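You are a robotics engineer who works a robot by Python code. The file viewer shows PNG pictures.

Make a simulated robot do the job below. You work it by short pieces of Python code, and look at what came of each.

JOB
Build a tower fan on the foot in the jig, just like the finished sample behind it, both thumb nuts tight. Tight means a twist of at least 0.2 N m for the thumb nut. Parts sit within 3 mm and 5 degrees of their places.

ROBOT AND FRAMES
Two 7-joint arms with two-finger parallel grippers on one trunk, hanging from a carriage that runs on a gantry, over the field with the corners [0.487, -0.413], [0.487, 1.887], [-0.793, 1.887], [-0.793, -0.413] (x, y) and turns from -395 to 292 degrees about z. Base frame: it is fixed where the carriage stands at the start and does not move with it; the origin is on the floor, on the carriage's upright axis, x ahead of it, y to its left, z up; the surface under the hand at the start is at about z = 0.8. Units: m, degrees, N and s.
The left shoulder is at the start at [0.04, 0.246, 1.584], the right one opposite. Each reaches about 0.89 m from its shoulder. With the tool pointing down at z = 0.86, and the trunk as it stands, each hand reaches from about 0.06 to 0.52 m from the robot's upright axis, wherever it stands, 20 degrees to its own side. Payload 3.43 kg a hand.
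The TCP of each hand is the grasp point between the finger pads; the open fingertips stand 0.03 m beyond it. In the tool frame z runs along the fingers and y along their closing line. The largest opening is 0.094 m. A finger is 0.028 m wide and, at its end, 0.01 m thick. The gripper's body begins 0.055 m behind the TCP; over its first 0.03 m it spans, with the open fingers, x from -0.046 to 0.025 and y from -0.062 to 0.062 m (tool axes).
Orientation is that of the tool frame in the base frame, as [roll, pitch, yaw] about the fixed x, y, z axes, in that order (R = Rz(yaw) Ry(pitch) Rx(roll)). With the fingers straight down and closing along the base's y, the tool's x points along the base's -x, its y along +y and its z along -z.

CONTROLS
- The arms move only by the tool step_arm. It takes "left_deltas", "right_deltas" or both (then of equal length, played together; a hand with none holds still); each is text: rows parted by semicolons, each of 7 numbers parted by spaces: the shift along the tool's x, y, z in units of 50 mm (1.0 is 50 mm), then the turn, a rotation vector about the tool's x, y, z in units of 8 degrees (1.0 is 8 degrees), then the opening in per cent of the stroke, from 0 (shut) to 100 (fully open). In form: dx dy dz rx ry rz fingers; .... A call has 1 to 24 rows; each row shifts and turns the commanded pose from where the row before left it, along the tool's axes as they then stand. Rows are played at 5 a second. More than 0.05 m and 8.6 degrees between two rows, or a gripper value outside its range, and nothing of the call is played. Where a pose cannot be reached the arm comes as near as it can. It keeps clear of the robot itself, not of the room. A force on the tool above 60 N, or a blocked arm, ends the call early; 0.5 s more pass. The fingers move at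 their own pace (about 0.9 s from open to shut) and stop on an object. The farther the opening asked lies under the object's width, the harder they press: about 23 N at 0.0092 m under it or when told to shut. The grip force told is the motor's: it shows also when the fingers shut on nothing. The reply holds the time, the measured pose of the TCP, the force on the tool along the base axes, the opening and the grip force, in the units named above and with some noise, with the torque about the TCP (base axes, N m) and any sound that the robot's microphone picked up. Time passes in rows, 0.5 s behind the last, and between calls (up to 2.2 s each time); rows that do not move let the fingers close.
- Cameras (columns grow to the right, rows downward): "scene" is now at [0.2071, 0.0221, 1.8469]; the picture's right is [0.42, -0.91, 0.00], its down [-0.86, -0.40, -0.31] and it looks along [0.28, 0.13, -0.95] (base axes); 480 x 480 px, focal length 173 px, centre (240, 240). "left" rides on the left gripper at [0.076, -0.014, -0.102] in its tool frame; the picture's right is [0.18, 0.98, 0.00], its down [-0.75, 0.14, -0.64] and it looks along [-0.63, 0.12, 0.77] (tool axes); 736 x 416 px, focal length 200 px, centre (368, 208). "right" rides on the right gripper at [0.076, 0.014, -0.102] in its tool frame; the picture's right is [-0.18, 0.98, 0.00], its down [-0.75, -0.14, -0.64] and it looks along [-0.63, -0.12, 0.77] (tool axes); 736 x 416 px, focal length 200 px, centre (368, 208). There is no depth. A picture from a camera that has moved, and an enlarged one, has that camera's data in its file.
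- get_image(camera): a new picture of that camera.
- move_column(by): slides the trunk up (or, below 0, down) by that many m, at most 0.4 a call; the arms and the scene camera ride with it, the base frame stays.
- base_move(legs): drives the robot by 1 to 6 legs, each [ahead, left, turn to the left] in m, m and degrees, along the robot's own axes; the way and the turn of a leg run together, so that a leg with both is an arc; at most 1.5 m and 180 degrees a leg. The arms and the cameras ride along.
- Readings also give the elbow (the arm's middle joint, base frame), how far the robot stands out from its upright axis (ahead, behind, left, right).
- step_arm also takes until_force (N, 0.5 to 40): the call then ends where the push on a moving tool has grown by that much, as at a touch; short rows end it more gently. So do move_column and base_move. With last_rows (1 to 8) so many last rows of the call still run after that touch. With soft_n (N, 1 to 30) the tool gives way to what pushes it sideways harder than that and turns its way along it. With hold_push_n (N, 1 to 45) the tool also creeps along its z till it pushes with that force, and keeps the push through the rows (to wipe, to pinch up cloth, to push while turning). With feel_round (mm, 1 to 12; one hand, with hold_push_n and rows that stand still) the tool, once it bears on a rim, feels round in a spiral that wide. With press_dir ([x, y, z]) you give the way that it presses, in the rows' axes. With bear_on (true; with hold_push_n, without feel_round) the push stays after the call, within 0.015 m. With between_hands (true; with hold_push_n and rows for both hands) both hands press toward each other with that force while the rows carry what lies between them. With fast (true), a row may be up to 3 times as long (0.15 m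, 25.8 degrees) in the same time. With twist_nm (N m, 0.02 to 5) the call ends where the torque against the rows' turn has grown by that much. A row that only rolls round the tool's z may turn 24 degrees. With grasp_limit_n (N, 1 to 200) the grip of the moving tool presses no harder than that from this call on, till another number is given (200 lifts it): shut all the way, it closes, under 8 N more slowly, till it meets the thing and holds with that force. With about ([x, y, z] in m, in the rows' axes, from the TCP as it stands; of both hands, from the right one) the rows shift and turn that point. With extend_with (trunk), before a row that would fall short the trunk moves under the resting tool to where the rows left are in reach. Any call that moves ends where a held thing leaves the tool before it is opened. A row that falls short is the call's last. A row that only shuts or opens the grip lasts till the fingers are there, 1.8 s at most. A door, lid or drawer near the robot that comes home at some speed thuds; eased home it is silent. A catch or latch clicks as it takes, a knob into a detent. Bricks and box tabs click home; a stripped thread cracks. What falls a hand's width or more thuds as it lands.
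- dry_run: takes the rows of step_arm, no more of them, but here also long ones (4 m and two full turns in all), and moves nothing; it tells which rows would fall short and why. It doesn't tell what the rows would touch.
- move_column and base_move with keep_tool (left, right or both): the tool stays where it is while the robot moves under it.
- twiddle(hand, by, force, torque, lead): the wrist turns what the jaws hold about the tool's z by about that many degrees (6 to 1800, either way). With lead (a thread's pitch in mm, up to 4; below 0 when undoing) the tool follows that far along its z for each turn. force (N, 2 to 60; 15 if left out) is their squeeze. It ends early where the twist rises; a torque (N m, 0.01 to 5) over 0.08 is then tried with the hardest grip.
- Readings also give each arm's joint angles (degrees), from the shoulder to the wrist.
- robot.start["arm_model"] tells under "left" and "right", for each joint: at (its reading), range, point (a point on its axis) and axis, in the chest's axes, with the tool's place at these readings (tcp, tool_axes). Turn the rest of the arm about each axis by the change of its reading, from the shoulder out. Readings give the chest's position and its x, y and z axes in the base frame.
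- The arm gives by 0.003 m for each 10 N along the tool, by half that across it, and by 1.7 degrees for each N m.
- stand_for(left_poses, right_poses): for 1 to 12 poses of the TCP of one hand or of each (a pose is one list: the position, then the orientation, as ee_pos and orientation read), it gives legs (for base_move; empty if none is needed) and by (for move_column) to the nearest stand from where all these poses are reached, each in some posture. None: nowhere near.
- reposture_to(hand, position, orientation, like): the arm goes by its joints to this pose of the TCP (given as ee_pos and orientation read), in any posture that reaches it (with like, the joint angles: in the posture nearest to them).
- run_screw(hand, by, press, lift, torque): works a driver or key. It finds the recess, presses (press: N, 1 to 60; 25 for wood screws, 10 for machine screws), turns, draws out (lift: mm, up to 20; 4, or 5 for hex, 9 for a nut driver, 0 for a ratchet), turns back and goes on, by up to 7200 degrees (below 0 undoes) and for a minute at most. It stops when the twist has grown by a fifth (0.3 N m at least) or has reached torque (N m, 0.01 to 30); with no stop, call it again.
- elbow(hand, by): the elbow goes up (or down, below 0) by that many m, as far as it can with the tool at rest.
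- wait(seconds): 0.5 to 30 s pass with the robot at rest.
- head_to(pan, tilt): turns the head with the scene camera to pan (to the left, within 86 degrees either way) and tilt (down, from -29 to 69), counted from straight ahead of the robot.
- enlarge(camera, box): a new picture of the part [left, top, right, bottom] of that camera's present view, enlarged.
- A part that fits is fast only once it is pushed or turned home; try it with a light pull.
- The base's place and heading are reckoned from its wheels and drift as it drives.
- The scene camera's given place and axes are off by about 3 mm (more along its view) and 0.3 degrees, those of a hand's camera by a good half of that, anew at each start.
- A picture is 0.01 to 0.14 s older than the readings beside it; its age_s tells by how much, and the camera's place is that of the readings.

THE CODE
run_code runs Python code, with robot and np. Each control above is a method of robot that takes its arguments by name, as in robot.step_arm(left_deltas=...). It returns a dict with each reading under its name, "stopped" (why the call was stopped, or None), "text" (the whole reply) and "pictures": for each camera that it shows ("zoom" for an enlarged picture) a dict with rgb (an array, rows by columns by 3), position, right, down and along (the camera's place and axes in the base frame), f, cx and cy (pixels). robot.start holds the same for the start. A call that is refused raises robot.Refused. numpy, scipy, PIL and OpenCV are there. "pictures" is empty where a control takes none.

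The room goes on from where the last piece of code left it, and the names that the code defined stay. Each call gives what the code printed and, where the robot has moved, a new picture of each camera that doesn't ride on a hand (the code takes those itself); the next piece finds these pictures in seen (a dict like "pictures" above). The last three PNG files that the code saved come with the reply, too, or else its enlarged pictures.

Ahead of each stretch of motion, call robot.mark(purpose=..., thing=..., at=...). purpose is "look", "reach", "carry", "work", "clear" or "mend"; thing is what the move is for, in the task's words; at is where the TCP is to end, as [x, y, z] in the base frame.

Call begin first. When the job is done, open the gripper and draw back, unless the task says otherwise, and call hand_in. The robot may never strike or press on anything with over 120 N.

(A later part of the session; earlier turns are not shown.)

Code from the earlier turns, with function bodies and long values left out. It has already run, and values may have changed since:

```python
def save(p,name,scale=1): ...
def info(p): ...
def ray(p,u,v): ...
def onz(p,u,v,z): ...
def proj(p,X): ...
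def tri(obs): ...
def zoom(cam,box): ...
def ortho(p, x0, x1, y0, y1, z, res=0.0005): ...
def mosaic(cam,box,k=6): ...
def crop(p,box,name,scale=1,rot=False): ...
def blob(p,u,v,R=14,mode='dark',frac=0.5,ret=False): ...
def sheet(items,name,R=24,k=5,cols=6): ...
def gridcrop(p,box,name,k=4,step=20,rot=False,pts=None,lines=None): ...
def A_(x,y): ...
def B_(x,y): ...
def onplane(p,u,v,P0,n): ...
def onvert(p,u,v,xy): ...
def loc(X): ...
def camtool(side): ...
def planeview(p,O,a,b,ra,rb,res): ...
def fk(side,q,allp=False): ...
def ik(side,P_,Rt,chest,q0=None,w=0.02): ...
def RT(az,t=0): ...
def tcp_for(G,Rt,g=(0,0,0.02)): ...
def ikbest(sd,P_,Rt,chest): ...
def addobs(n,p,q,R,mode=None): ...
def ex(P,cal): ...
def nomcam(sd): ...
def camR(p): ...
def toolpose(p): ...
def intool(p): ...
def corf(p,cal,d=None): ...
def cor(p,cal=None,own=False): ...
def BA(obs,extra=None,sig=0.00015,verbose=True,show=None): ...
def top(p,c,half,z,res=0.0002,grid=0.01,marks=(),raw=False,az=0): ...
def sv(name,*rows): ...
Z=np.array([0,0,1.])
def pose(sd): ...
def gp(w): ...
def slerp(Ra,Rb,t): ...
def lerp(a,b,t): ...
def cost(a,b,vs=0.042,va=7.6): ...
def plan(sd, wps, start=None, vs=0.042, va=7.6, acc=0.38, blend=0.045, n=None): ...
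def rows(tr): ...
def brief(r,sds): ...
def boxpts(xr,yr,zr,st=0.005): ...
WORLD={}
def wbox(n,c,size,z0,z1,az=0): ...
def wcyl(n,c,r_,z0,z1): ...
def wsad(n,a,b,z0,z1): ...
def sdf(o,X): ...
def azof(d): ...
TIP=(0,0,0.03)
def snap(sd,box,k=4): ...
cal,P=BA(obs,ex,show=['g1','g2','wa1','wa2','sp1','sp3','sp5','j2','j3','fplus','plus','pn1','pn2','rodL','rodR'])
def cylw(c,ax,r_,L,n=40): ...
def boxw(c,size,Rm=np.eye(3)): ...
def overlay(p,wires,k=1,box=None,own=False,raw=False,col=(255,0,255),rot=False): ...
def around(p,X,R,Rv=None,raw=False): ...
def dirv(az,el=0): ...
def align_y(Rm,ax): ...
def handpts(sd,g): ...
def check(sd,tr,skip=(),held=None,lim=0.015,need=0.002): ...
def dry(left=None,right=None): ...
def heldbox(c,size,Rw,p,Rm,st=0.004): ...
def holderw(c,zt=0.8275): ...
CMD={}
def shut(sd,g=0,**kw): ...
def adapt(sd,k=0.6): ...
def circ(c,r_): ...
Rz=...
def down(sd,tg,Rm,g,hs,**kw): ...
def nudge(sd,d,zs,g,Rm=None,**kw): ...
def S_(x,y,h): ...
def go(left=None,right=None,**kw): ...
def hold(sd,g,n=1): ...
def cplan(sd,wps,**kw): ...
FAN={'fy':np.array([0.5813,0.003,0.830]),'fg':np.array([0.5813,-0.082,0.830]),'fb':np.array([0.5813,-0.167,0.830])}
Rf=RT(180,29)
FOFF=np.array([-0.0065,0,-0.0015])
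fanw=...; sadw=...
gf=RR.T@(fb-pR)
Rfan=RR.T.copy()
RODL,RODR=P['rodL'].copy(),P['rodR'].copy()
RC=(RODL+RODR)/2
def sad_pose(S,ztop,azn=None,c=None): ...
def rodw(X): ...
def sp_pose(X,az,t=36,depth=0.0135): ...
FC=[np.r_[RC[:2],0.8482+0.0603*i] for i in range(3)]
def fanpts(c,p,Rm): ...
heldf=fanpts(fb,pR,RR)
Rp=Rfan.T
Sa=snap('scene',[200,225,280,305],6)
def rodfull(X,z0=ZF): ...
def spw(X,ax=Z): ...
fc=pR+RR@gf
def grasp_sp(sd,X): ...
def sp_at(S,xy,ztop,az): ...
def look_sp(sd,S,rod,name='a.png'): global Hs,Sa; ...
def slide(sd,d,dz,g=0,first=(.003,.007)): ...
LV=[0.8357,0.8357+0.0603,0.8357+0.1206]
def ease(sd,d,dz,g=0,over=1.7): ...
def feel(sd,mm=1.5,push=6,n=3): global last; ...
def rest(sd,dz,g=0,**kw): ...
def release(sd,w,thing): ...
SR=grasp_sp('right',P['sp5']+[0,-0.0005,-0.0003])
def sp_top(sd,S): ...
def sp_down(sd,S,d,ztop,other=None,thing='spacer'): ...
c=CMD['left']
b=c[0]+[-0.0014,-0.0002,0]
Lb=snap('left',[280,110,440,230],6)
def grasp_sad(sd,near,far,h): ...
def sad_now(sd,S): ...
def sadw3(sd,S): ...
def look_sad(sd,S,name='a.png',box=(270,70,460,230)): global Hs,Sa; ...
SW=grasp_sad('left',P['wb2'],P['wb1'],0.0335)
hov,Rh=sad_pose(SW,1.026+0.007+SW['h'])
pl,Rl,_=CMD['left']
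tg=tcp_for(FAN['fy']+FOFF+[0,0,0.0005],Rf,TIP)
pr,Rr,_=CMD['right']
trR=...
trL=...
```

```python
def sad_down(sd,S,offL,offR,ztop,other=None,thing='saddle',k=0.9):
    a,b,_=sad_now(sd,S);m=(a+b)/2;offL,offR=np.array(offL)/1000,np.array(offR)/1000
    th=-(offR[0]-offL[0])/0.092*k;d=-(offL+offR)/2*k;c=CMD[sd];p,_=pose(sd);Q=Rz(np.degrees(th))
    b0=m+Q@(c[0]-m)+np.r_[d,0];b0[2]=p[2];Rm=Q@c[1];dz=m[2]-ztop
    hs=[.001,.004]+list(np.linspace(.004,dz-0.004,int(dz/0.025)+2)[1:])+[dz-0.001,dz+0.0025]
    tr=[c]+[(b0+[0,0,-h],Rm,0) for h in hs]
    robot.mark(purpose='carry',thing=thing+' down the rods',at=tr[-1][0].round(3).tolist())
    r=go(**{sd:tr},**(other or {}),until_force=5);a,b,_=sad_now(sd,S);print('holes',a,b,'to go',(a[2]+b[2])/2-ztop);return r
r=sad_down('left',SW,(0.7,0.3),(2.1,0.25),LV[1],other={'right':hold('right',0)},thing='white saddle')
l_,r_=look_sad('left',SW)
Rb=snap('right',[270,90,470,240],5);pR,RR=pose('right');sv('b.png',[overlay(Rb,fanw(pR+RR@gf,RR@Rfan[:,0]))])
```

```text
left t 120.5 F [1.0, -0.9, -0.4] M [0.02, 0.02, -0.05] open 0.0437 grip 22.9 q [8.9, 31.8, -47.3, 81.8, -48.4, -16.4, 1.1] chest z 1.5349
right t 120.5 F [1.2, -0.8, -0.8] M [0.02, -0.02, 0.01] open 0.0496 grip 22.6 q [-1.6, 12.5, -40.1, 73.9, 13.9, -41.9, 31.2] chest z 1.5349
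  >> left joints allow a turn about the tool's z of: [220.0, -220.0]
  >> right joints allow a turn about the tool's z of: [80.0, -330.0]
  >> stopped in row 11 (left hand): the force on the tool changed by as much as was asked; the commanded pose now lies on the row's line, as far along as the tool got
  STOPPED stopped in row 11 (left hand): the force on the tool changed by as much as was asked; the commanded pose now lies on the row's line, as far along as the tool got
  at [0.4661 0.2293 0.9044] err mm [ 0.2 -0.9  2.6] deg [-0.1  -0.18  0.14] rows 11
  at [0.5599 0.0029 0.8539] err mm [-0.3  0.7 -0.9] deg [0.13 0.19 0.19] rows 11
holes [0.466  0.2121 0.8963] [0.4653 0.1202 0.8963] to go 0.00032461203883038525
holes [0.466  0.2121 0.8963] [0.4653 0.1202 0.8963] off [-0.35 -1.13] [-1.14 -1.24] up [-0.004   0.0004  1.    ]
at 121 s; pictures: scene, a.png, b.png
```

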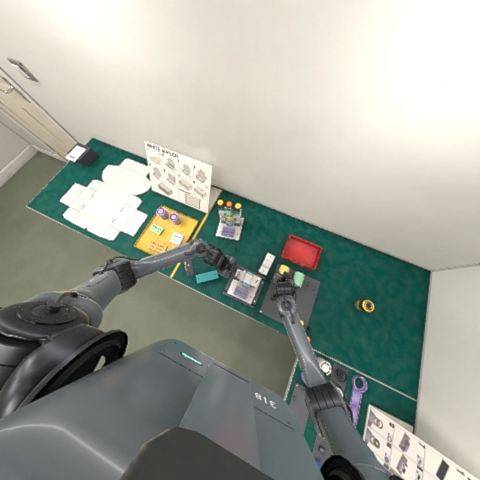

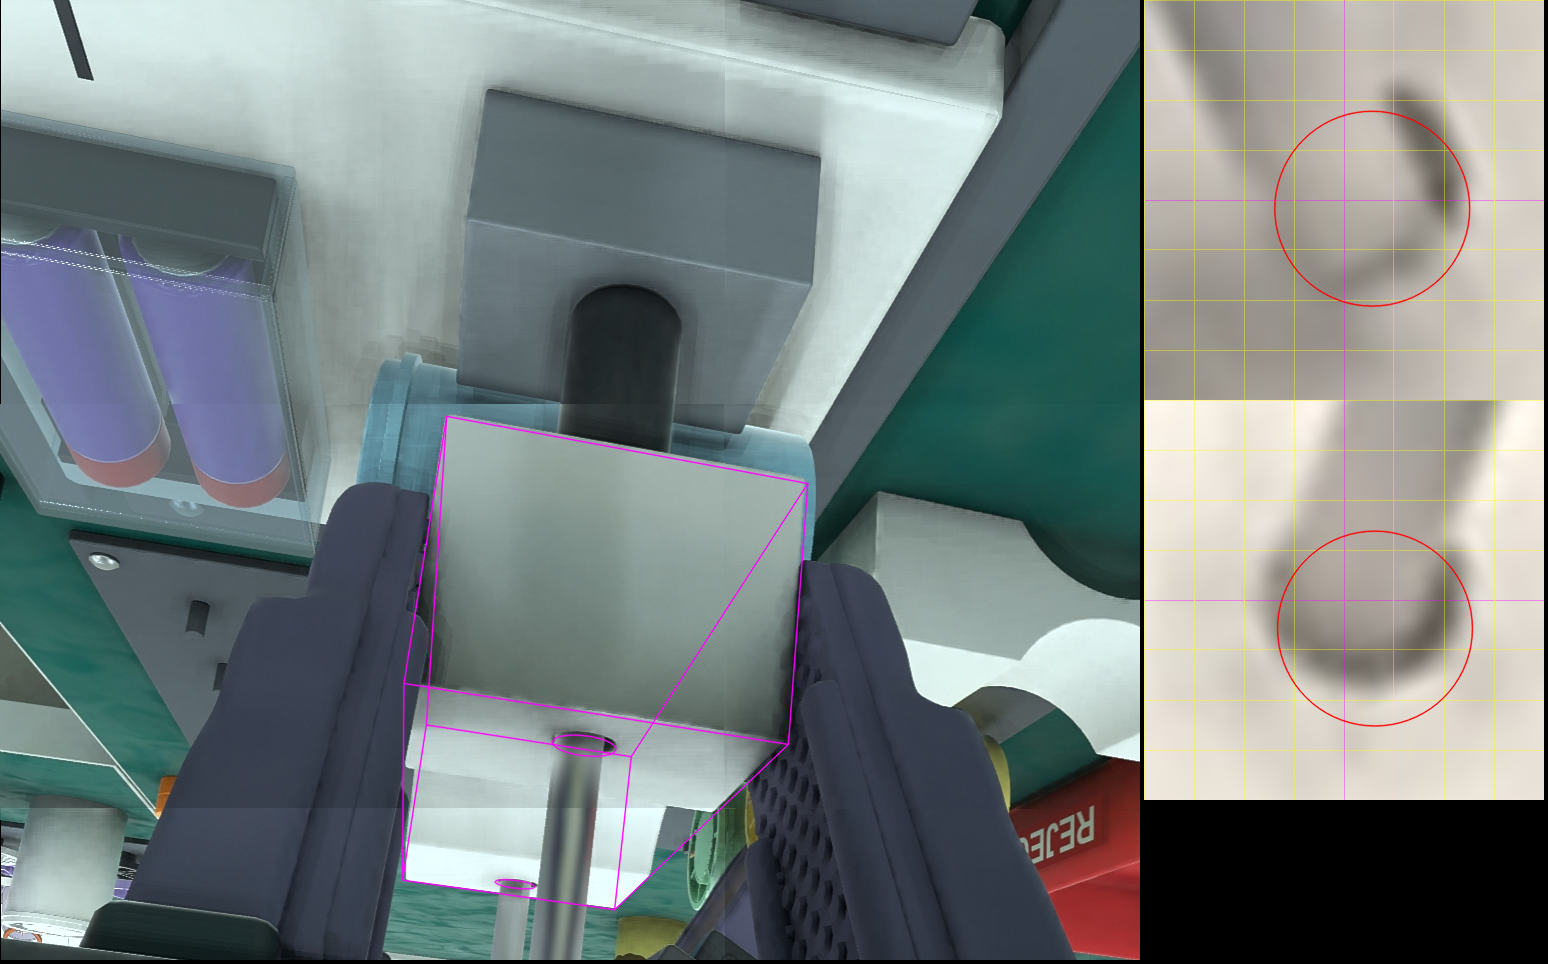

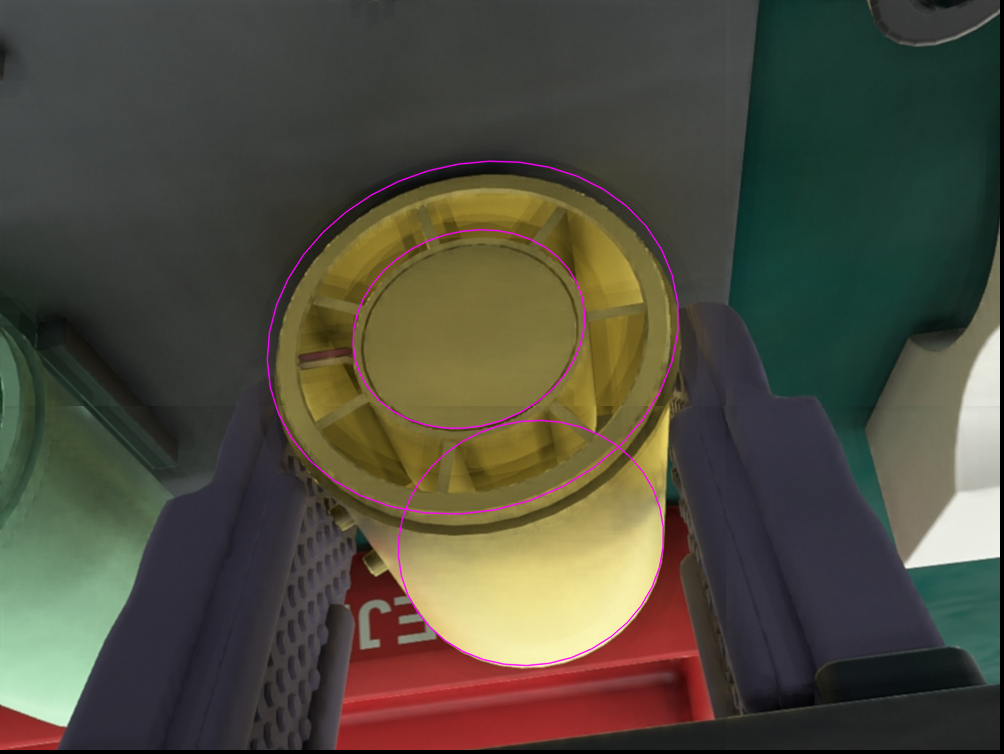

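```python
r=release('left',0.056,'white saddle');wbox('tower',RC,(.044,.116),.8,.8963);del WORLD['fy']
gf2=gf+RR.T@np.array([0,0,0.0006])
tgL,RsL=sp_pose(P['sp1'],100);pl,Rl,_=CMD['left']
hov=tcp_for(FC[1]+[0,0,0.016],Rp,gf2);pr,Rr,_=CMD['right']
trR=cplan('right',[(pr+[-0.005,0,0.06],Rr,0,0.04),((0.38,0.015,0.965),Rp,0,0.06),(hov+[-0.085,0,0.02],Rp,0,0.035),(hov+[0,0,0.012],Rp,0,0.012),(hov,Rp,0)])
trL=cplan('left',[(pl+[0,0.04,0.025],Rl,None,0.02),(tgL+[-0.04,0.0,0.085],RsL,gp(0.034),0.04),(tgL+[0,0,0.035],RsL,gp(0.030),0.02),(tgL,RsL,gp(0.030))],vs=0.03)
if all([check('left',trL,skip=[('finger','tower')]),check('right',trR,held=heldf),dry(trL,trR)]):
    robot.mark(purpose='carry',thing='yellow fan to the white saddle (right hand); left hand reaches for a spacer',at=hov.round(3).tolist())
    r=go(left=trL,right=trR)
    def look_fan(g,lv):
        global Rb,Sa,fc,pR,RR
        Rb=snap('right',[240,70,500,240],5);Sa=snap('scene',[200,225,280,305],6)
        pR,RR=pose('right');fc=pR+RR@g;print('fan',fc,RR@Rfan[:,0])
        SAD=sadw(np.r_[RODL[:2],LV[lv]],np.r_[RODR[:2],LV[lv]],.0335)
        sv('a.png',[overlay(Rb,fanw(fc,RR@Rfan[:,0])+SAD)]);sv('c.png',[overlay(Sa,fanw(fc)+SAD,4,(170,200,410,420))])
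    look_fan(gf2,1)
    Lb=snap('left',[290,120,450,230],6);sv('b.png',[overlay(Lb,spw(P['sp1']))])
```

```text
left 11 rows; near: finger-table 4mm@11, finger-sp1 8mm@10, body-rodL 9mm@0
right 14 rows; near: held-tower 2mm@14, finger-rodR 6mm@14, finger-rodL 7mm@14, held-plate 14mm@1
every row is in reach
left t 124.6 F [-0.2, 0.0, 1.1] M [0.06, -0.01, 0.0] open 0.0297 grip 0.0 q [30.8, 18.4, -51.3, 27.6, -48.6, 6.8, -12.5] chest z 1.5349
right t 124.6 F [-0.7, -0.3, -1.2] M [-0.02, 0.03, -0.01] open 0.0496 grip 23.0 q [-9.0, 0.1, -61.6, 86.9, 57.5, -50.7, 4.6] chest z 1.5349
  >> left joints allow a turn about the tool's z of: [240.0, -300.0]
  >> right joints allow a turn about the tool's z of: [40.0, -360.0]
  at [0.5967 0.3205 0.8352] err mm [ 0.   0.6 -1.2] deg [-0.09  0.03  0.07] rows 14
  at [0.4428 0.1674 0.9508] err mm [-2.   0.2  1.2] deg [0.03 0.24 0.18] rows 14
fan [0.4643 0.1676 0.9256] [ 1.      0.0032 -0.0042]
at 125 s; pictures: scene, a.png, c.png, b.png
```

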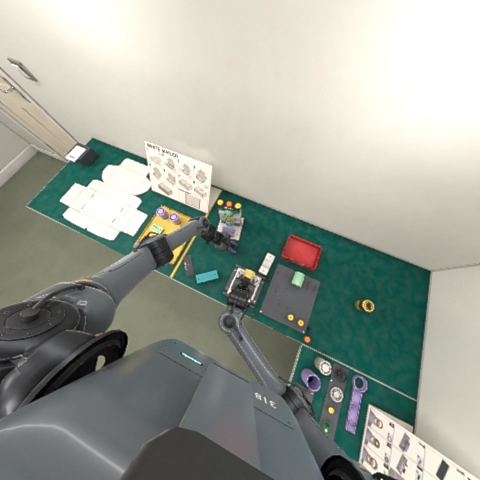

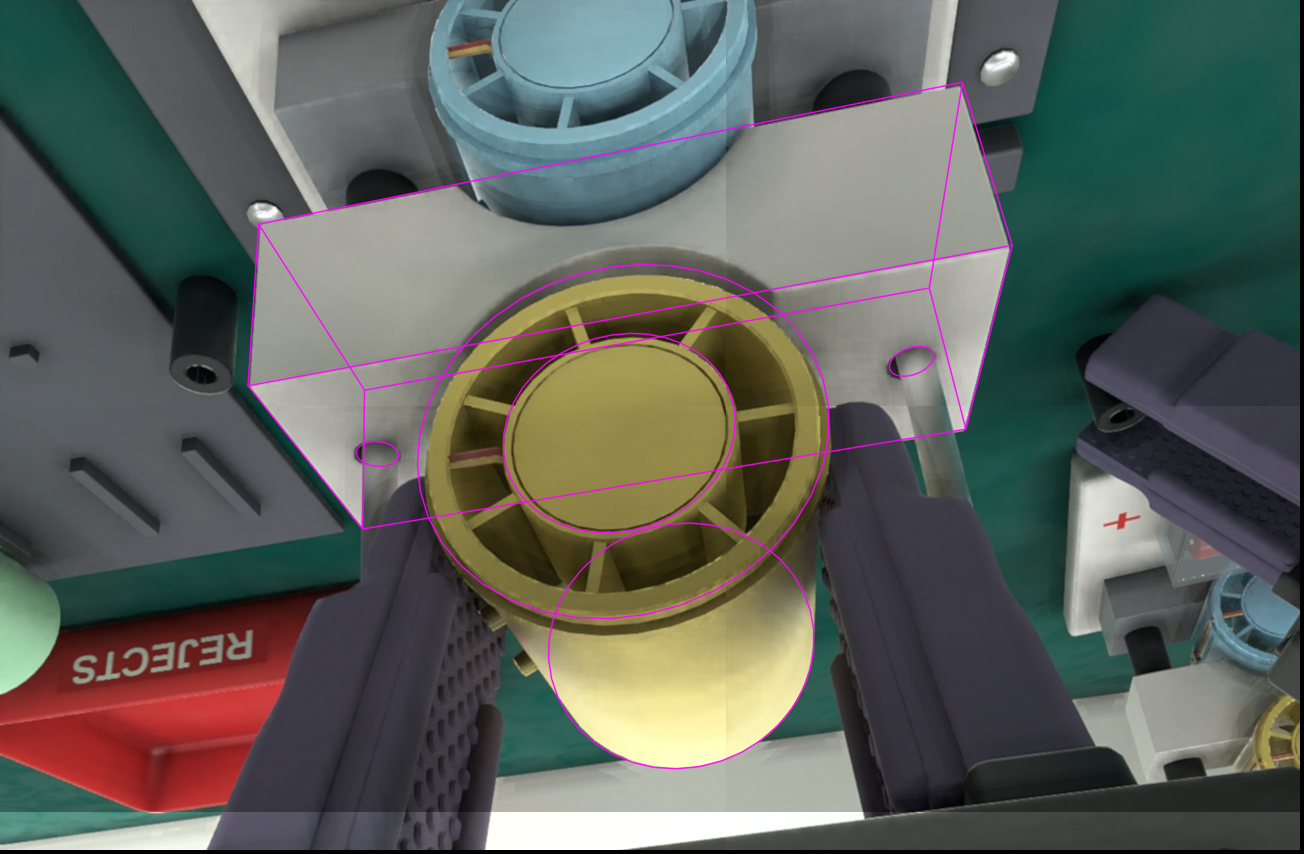

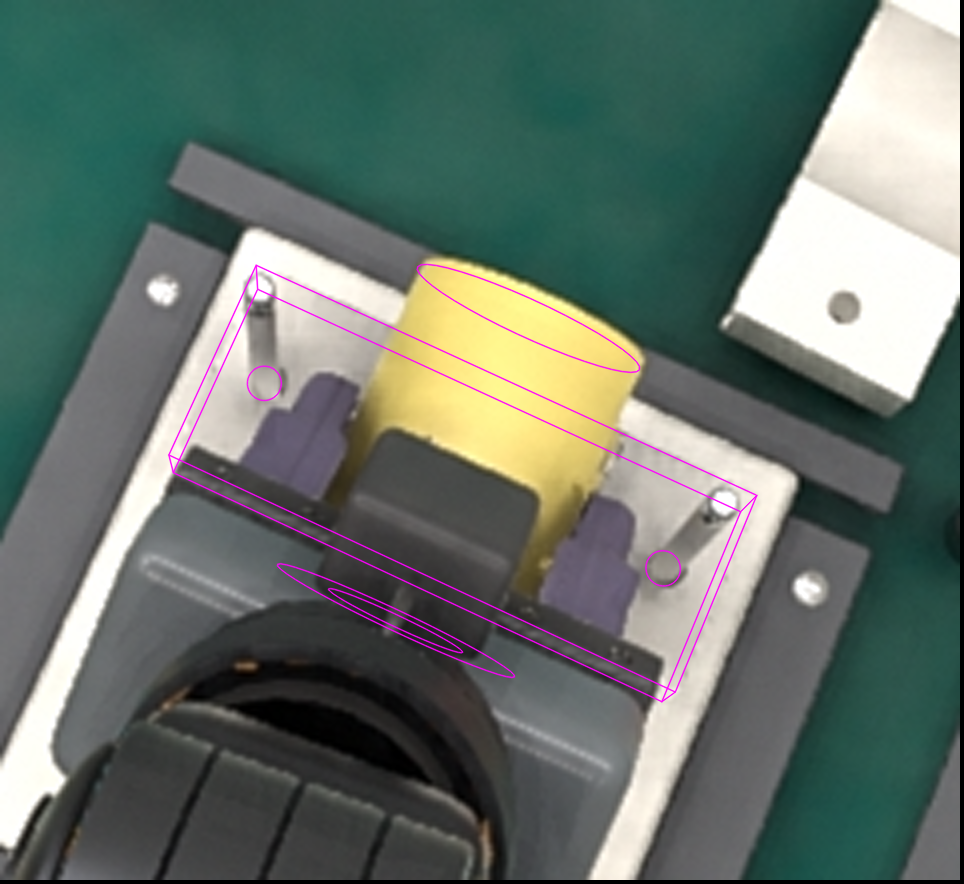

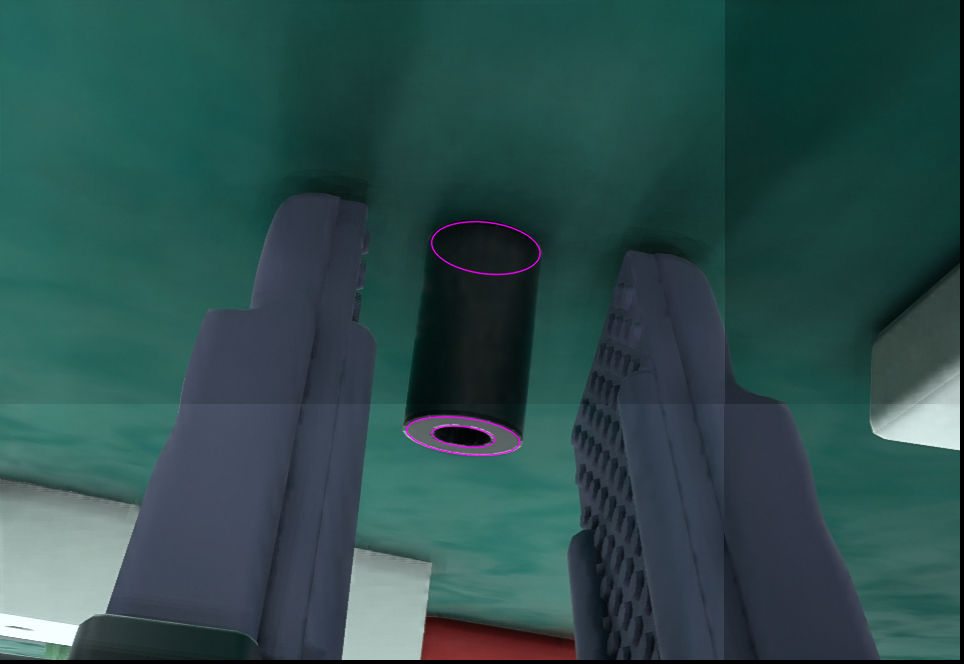

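```python
def fan_down(d,lv,other,thing):
    c=CMD['right'];b=c[0]+np.r_[d,0];b[2]=pR[2]+FC[lv][2]-fc[2]
    tr=[c]+[(b+[0,0,h],c[1],0) for h in (.012,.007,.003,0,-.0035)]
    robot.mark(purpose='carry',thing=thing,at=b.round(3).tolist())
    return go(right=tr,until_force=4,**other)
r=fan_down((0.0008,-0.0005),1,{'left':hold('left',0,5)},'yellow fan into the white saddle')
look_fan(gf2,1)
Lb=snap('left',[290,120,450,230],6);sv('b.png',[overlay(Lb,spw(P['sp1']))])
```

```text
left t 126.4 F [-0.2, -0.5, -0.5] M [-0.04, -0.03, 0.0] open 0.0132 grip 23.0 q [31.0, 18.2, -51.5, 27.2, -48.6, 7.0, -12.6] chest z 1.5353
right t 126.4 F [0.6, 0.4, 1.0] M [-0.02, -0.02, -0.06] open 0.0496 grip 22.7 q [-8.6, 0.1, -60.9, 83.6, 53.5, -49.1, 8.9] chest z 1.5353
  >> left joints allow a turn about the tool's z of: [240.0, -300.0]
  >> right joints allow a turn about the tool's z of: [40.0, -360.0]
  >> stopped in row 5 (right hand): the force on the tool changed by as much as was asked; the commanded pose now lies on the row's line, as far along as the tool got
  STOPPED stopped in row 5 (right hand): the force on the tool changed by as much as was asked; the commanded pose now lies on the row's line, as far along as the tool got
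  at [0.5967 0.3206 0.8352] err mm [ 0.   0.5 -0.8] deg [-0.06  0.02  0.04] rows 5
  at [0.4458 0.1663 0.9327] err mm [ 0.9 -0.5  2.5] deg [0.04 0.1  0.09] rows 5
fan [0.4673 0.1665 0.9075] [ 1.      0.0027 -0.0032]
at 127 s; pictures: scene, a.png, c.png, b.png
```

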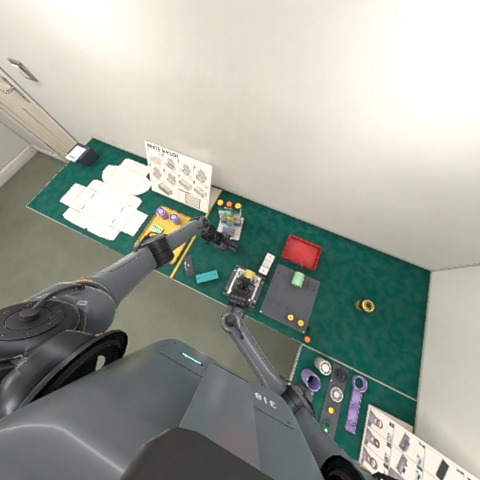

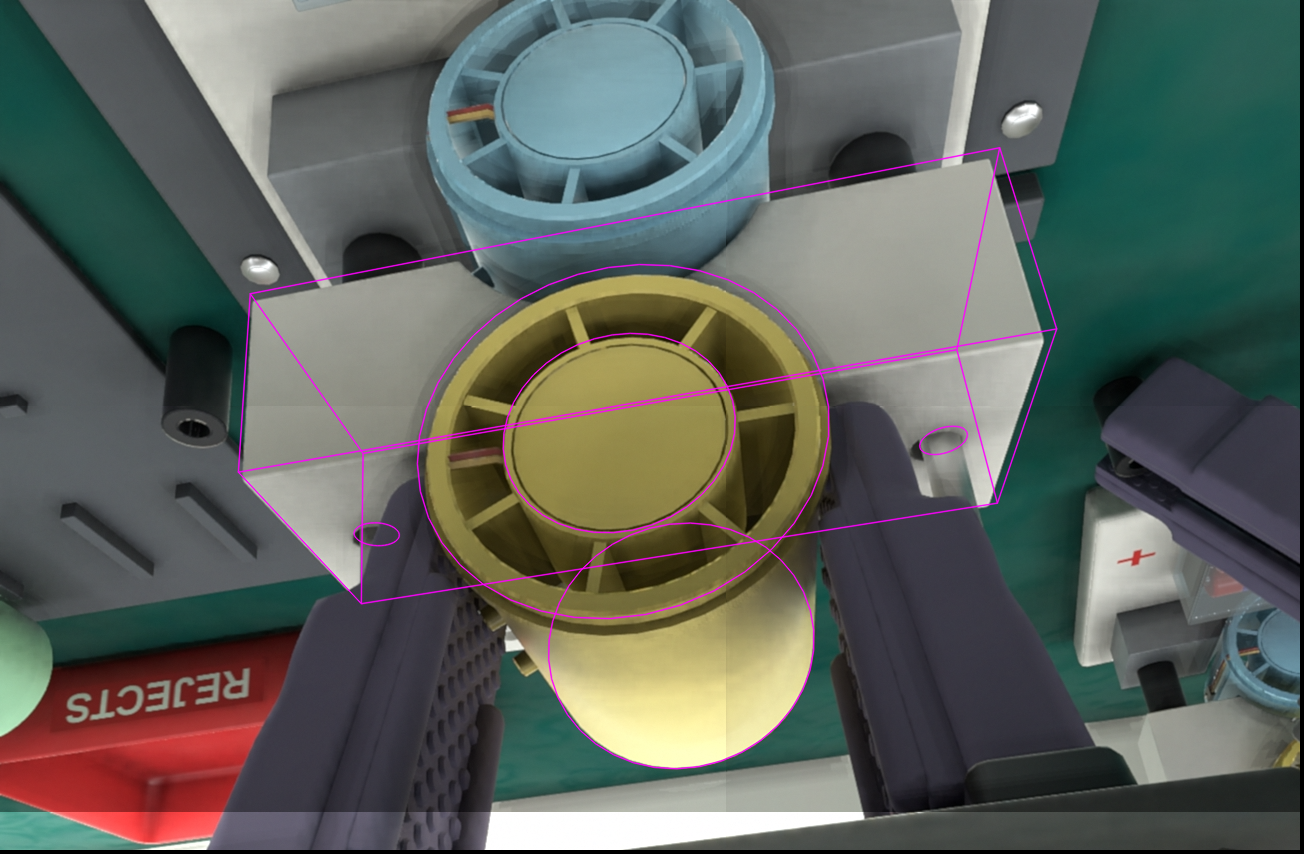

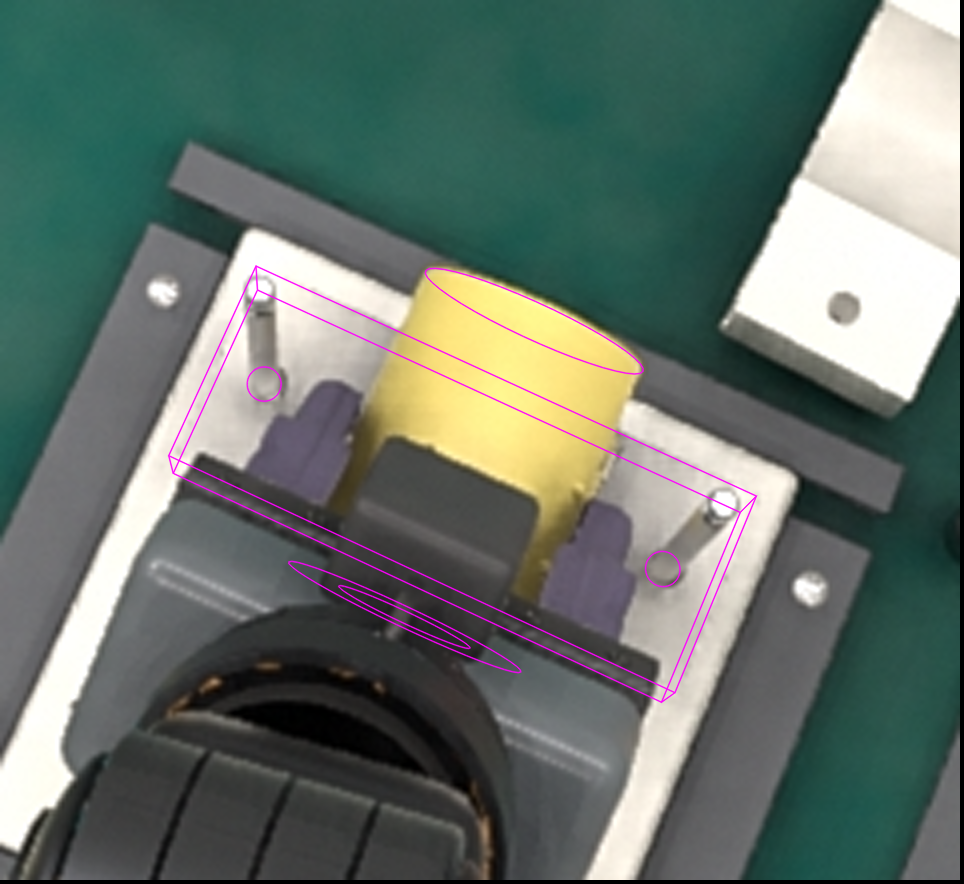

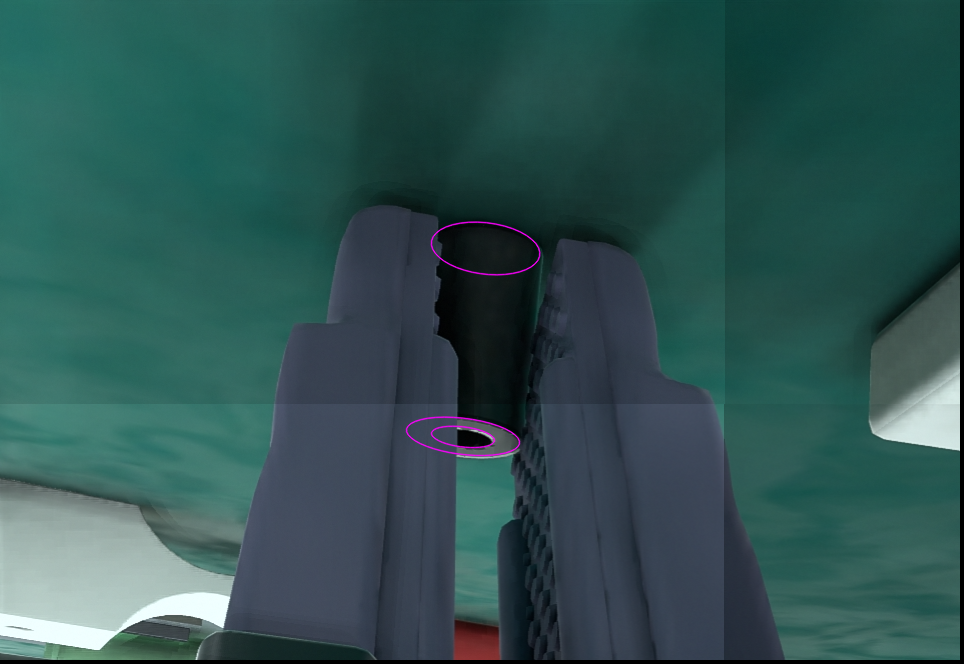

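```python
SL=grasp_sp('left',P['sp1']+[0,0,0.0002]);print(SL['top'],SL['t']);del WORLD['sp1']
r=release('right',0.058,'yellow fan');wbox('fan0',RC,(.067,.051),.82,.934)
hovL,RhL=sp_at(SL,RODL,1.026+.005+.0255,90);pl,Rl,_=CMD['left']
tgR,RsR=sp_pose(P['sp6']+[0,0,0.001],270);pr,Rr,_=CMD['right']
trR=cplan('right',[(pr+[-0.05,0,0.03],Rr,None,0.025),((0.37,-0.03,0.95),slerp(Rr,RsR,0.55),gp(0.04)),(tgR+[0,0,0.055],RsR,gp(0.027),0.035),(tgR,RsR,gp(0.027))])
trL=cplan('left',[(pl+[0,0,0.07],Rl,0,0.04),(hovL+[0.04,0.03,0.03],RhL,0,0.04),(hovL+[0,0,0.014],RhL,0,0.012),(hovL,RhL,0)],vs=0.03,n=len(trR)-1)
if all([check('left',trL,held=SL['pts']),check('right',trR,skip=[('finger','tower')]),dry(trL,trR)]):
    robot.mark(purpose='carry',thing='spacer to the left rod (left hand); right hand reaches for a spacer',at=hovL.round(3).tolist())
    r=go(left=trL,right=trR)
    X=look_sp('left',SL,RODL)
    Rb=snap('right',[290,120,450,230],6);sv('b.png',[overlay(Rb,spw(P['sp6']))])
    sv('c.png',[overlay(Sa,fanw(np.r_[RC[:2],.908]),4,(170,200,410,420))])
```

```text
[-0.0093  0.      0.0184] 36.0845465602973
left 17 rows; near: finger-table 3mm@0, held-rodL 6mm@17, held-table 10mm@1, finger-rodL 12mm@17
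right 17 rows; near: finger-fan0 2mm@2, finger-rodR 3mm@0, finger-rodL 5mm@0, finger-table 5mm@17, finger-sp6 6mm@16, finger-knob 13mm@16, finger-plate 14mm@17
every row is in reach
at 128 s; pictures: scene
```

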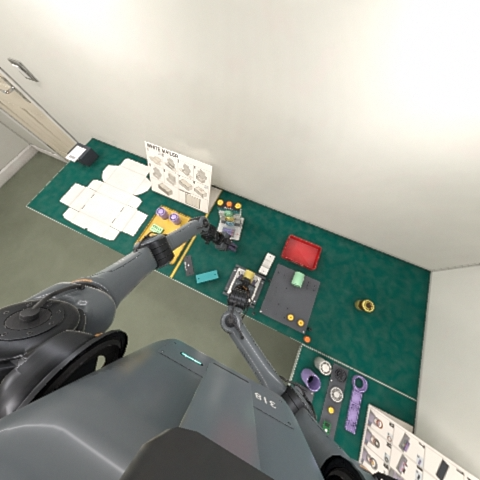

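```python
trR=cplan('right',[(pr+[-0.06,0,0.045],Rr,None,0.025),((0.365,-0.03,0.955),slerp(Rr,RsR,0.55),gp(0.04)),(tgR+[0,0,0.055],RsR,gp(0.027),0.035),(tgR,RsR,gp(0.027))])
trL=cplan('left',[(pl+[0,0,0.07],Rl,0,0.04),(hovL+[0.04,0.03,0.03],RhL,0,0.04),(hovL+[0,0,0.014],RhL,0,0.012),(hovL,RhL,0)],vs=0.03,n=len(trR)-1)
if all([check('left',trL,held=SL['pts']),check('right',trR,skip=[('finger','tower')]),dry(trL,trR)]):
    robot.mark(purpose='carry',thing='spacer to the left rod (left hand); right hand reaches for a spacer',at=hovL.round(3).tolist())
    r=go(left=trL,right=trR)
    X=look_sp('left',SL,RODL)
    Rb=snap('right',[290,120,450,230],6);sv('b.png',[overlay(Rb,spw(P['sp6']))])
    sv('c.png',[overlay(Sa,fanw(np.r_[RC[:2],.908]),4,(170,200,410,420))])
```

```text
left 17 rows; near: finger-table 3mm@0, held-rodL 6mm@17, held-table 10mm@1, finger-rodL 12mm@17
right 17 rows; near: finger-fan0 3mm@0, finger-rodR 3mm@0, finger-rodL 5mm@0, finger-table 5mm@17, finger-sp6 6mm@16, finger-knob 13mm@16, finger-plate 14mm@17
every row is in reach
left t 131.5 F [0.9, -0.1, -0.7] M [0.02, 0.0, 0.05] open 0.0132 grip 22.7 q [10.4, 41.9, -39.2, 112.6, -65.3, -22.2, 28.8] chest z 1.5344
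right t 131.5 F [-1.0, -1.1, 0.0] M [0.01, -0.01, -0.02] open 0.0278 grip 0.2 q [8.0, 52.3, -62.2, 61.6, -37.5, 22.0, -12.0] chest z 1.5344
  >> left joints allow a turn about the tool's z of: [210.0, -150.0]
  >> right joints allow a turn about the tool's z of: [360.0, -210.0]
  at [0.4652 0.2328 1.0638] err mm [-1.2  1.2 -2.1] deg [ 0.05 -0.05  0.21] rows 17
  at [ 0.3724 -0.2355  0.8358] err mm [-1.8  0.1 -1.5] deg [0.25 0.11 0.04] rows 17
spacer top [0.4652 0.2144 1.0544] axis [-0.0008 -0.0008  1.    ] off mm [-1.1   1.18]
at 131 s; pictures: scene, a.png, b.png, c.png
```

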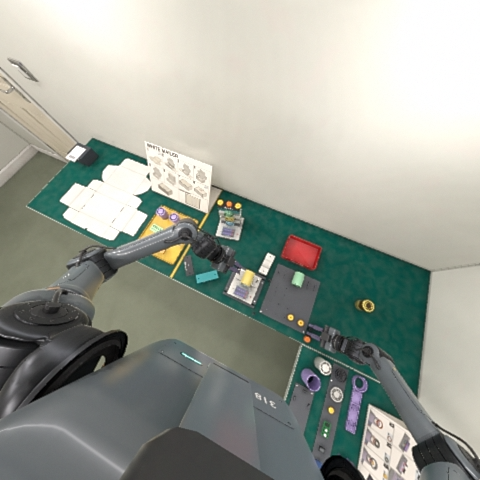

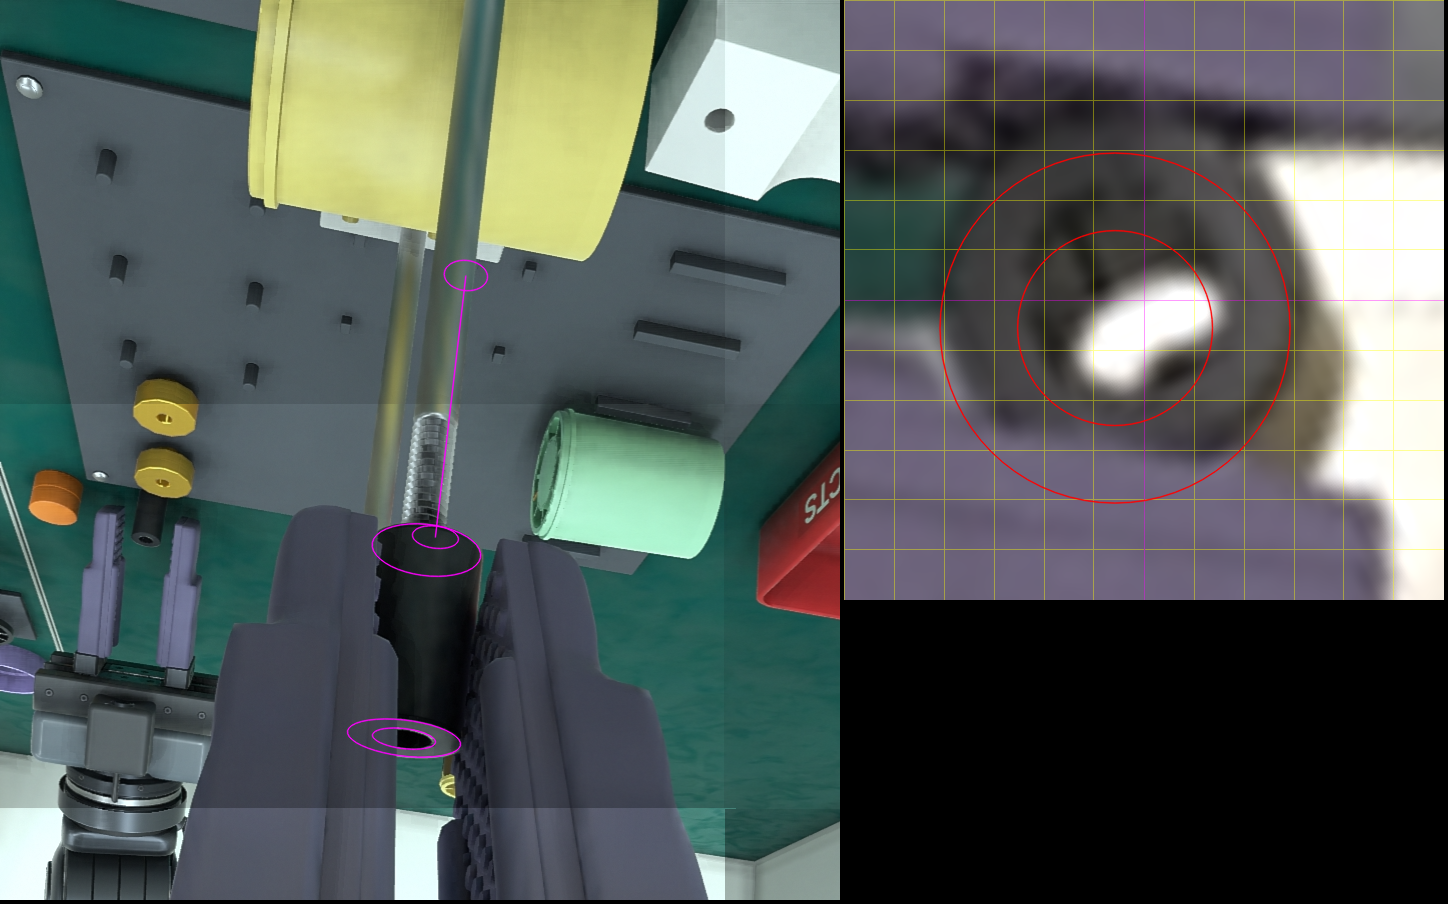

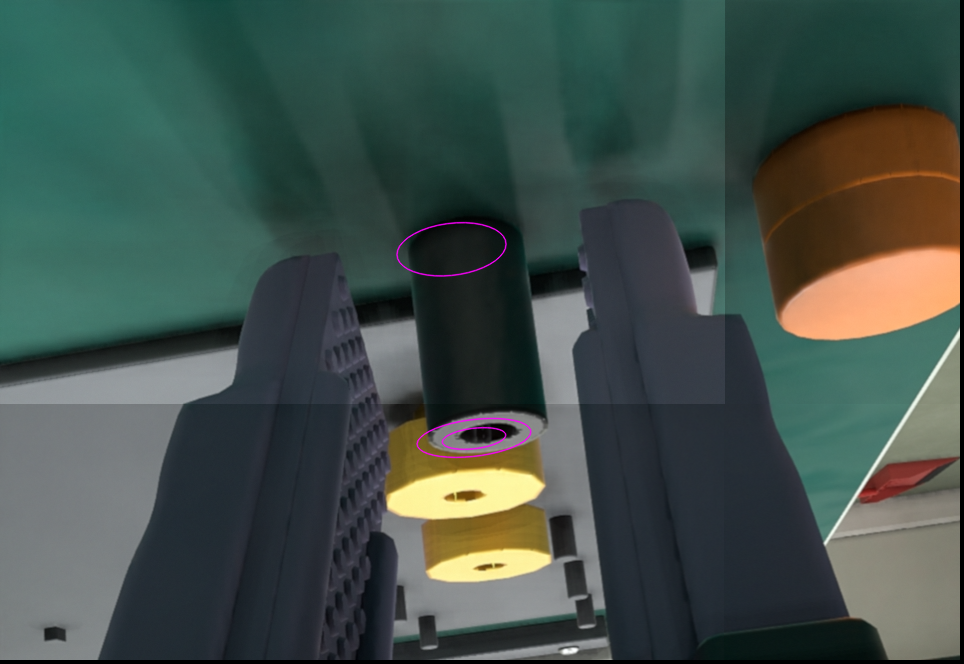

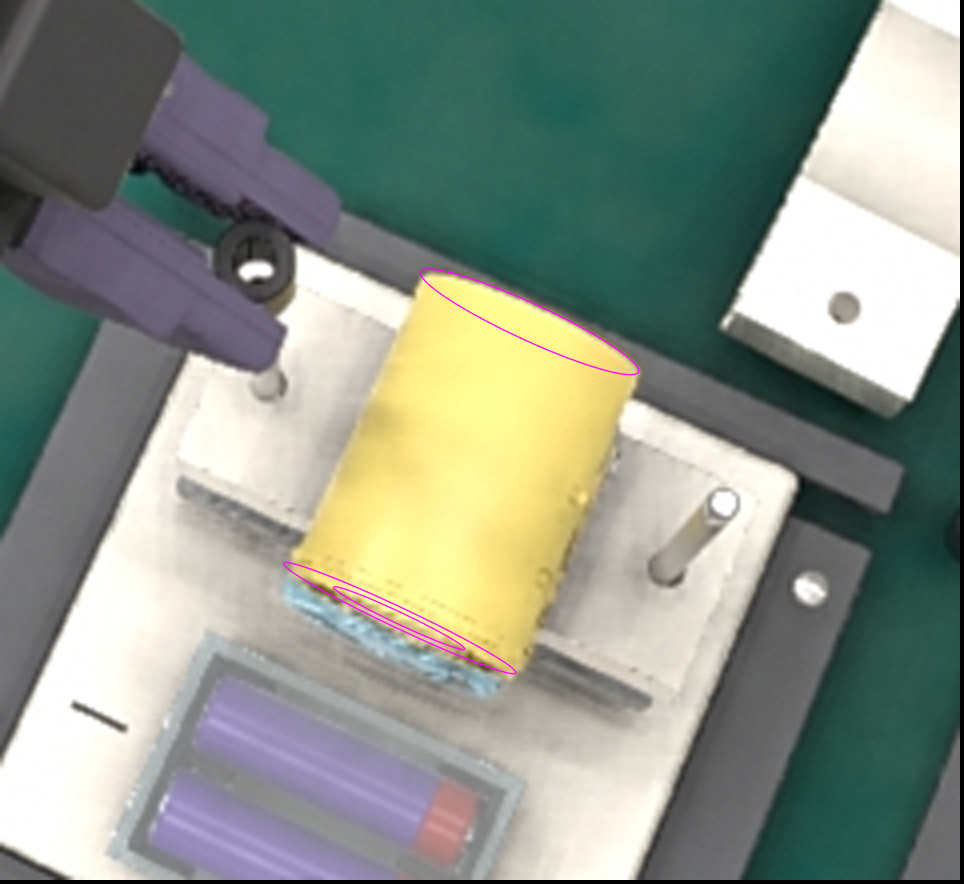

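```python
X=sp_down('left',SL,(-0.0001,-0.0008),LV[1]+.0255,other={'right':hold('right',0)})
X=look_sp('left',SL,RODL)
Rb=snap('right',[290,120,450,230],6)
SR=grasp_sp('right',P['sp6']+[0,-0.0008,-0.0003]);print(SR['top'],SR['t']);pr,Rr=pose('right')
sv('b.png',[overlay(Rb,spw(pr+Rr@SR['top'],Rr@SR['ax']))])
```

```text
left t 133.3 F [0.1, 0.2, 0.5] M [-0.01, 0.03, -0.02] open 0.0132 grip 23.1 q [9.6, 40.9, -40.2, 109.6, -63.0, -22.4, 25.4] chest z 1.5345
right t 133.3 F [0.0, 1.5, 0.7] M [0.02, -0.03, 0.01] open 0.0139 grip 23.1 q [8.0, 52.3, -62.2, 61.5, -37.5, 22.0, -12.0] chest z 1.5345
  >> left joints allow a turn about the tool's z of: [210.0, -150.0]
  >> right joints allow a turn about the tool's z of: [360.0, -210.0]
  >> stopped in row 4 (left hand): the force on the tool changed by as much as was asked; the commanded pose now lies on the row's line, as far along as the tool got
  STOPPED stopped in row 4 (left hand): the force on the tool changed by as much as was asked; the commanded pose now lies on the row's line, as far along as the tool got
  at [0.4657 0.2309 1.046 ] err mm [ -0.2  -0.3 117.1] deg [ 0.05 -0.05  0.17] rows 10
  at [ 0.3743 -0.2361  0.8366] err mm [ 0.6 -0.5 -0.2] deg [0.14 0.02 0.13] rows 10
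top [0.4658 0.2126 1.0366]
left t 144.2 F [0.4, 0.6, 0.5] M [-0.02, 0.03, 0.01] open 0.0132 grip 22.9 q [8.0, 36.9, -43.8, 96.3, -54.7, -20.5, 12.2] chest z 1.5346
  >> left_mean force: [-0.33, 0.45, 1.69]
  >> right_mean force: [-0.01, -0.05, 0.06]
  >> left joints allow a turn about the tool's z of: [200.0, -180.0]
  >> the left tool went since the first touch: [-0.0002, 0.0001, -0.0748]
  moved mm [  0.5   0.6 -75.8] turn [ 0.13  0.13 -0.05]
top [0.4662 0.2131 0.9608]
left t 146.3 F [-1.4, 1.3, 5.0] M [-0.08, 0.03, 0.0] open 0.0132 grip 22.9 q [8.1, 34.2, -45.8, 88.1, -50.6, -18.2, 5.6] chest z 1.5347
  >> left joints allow a turn about the tool's z of: [220.0, -200.0]
  at [0.4643 0.2326 0.9305] err mm [-1.9  1.1  2.1] deg [-0.23 -0.01 -0.05] rows 4
top [0.4643 0.2142 0.9211]
spacer top [0.4643 0.2142 0.9211] axis [0.001  0.0008 1.    ] off mm [-2.1   0.95]
[-0.0072  0.      0.0192] 36.23337503555248
at 147 s; pictures: scene, a.png, b.png
```

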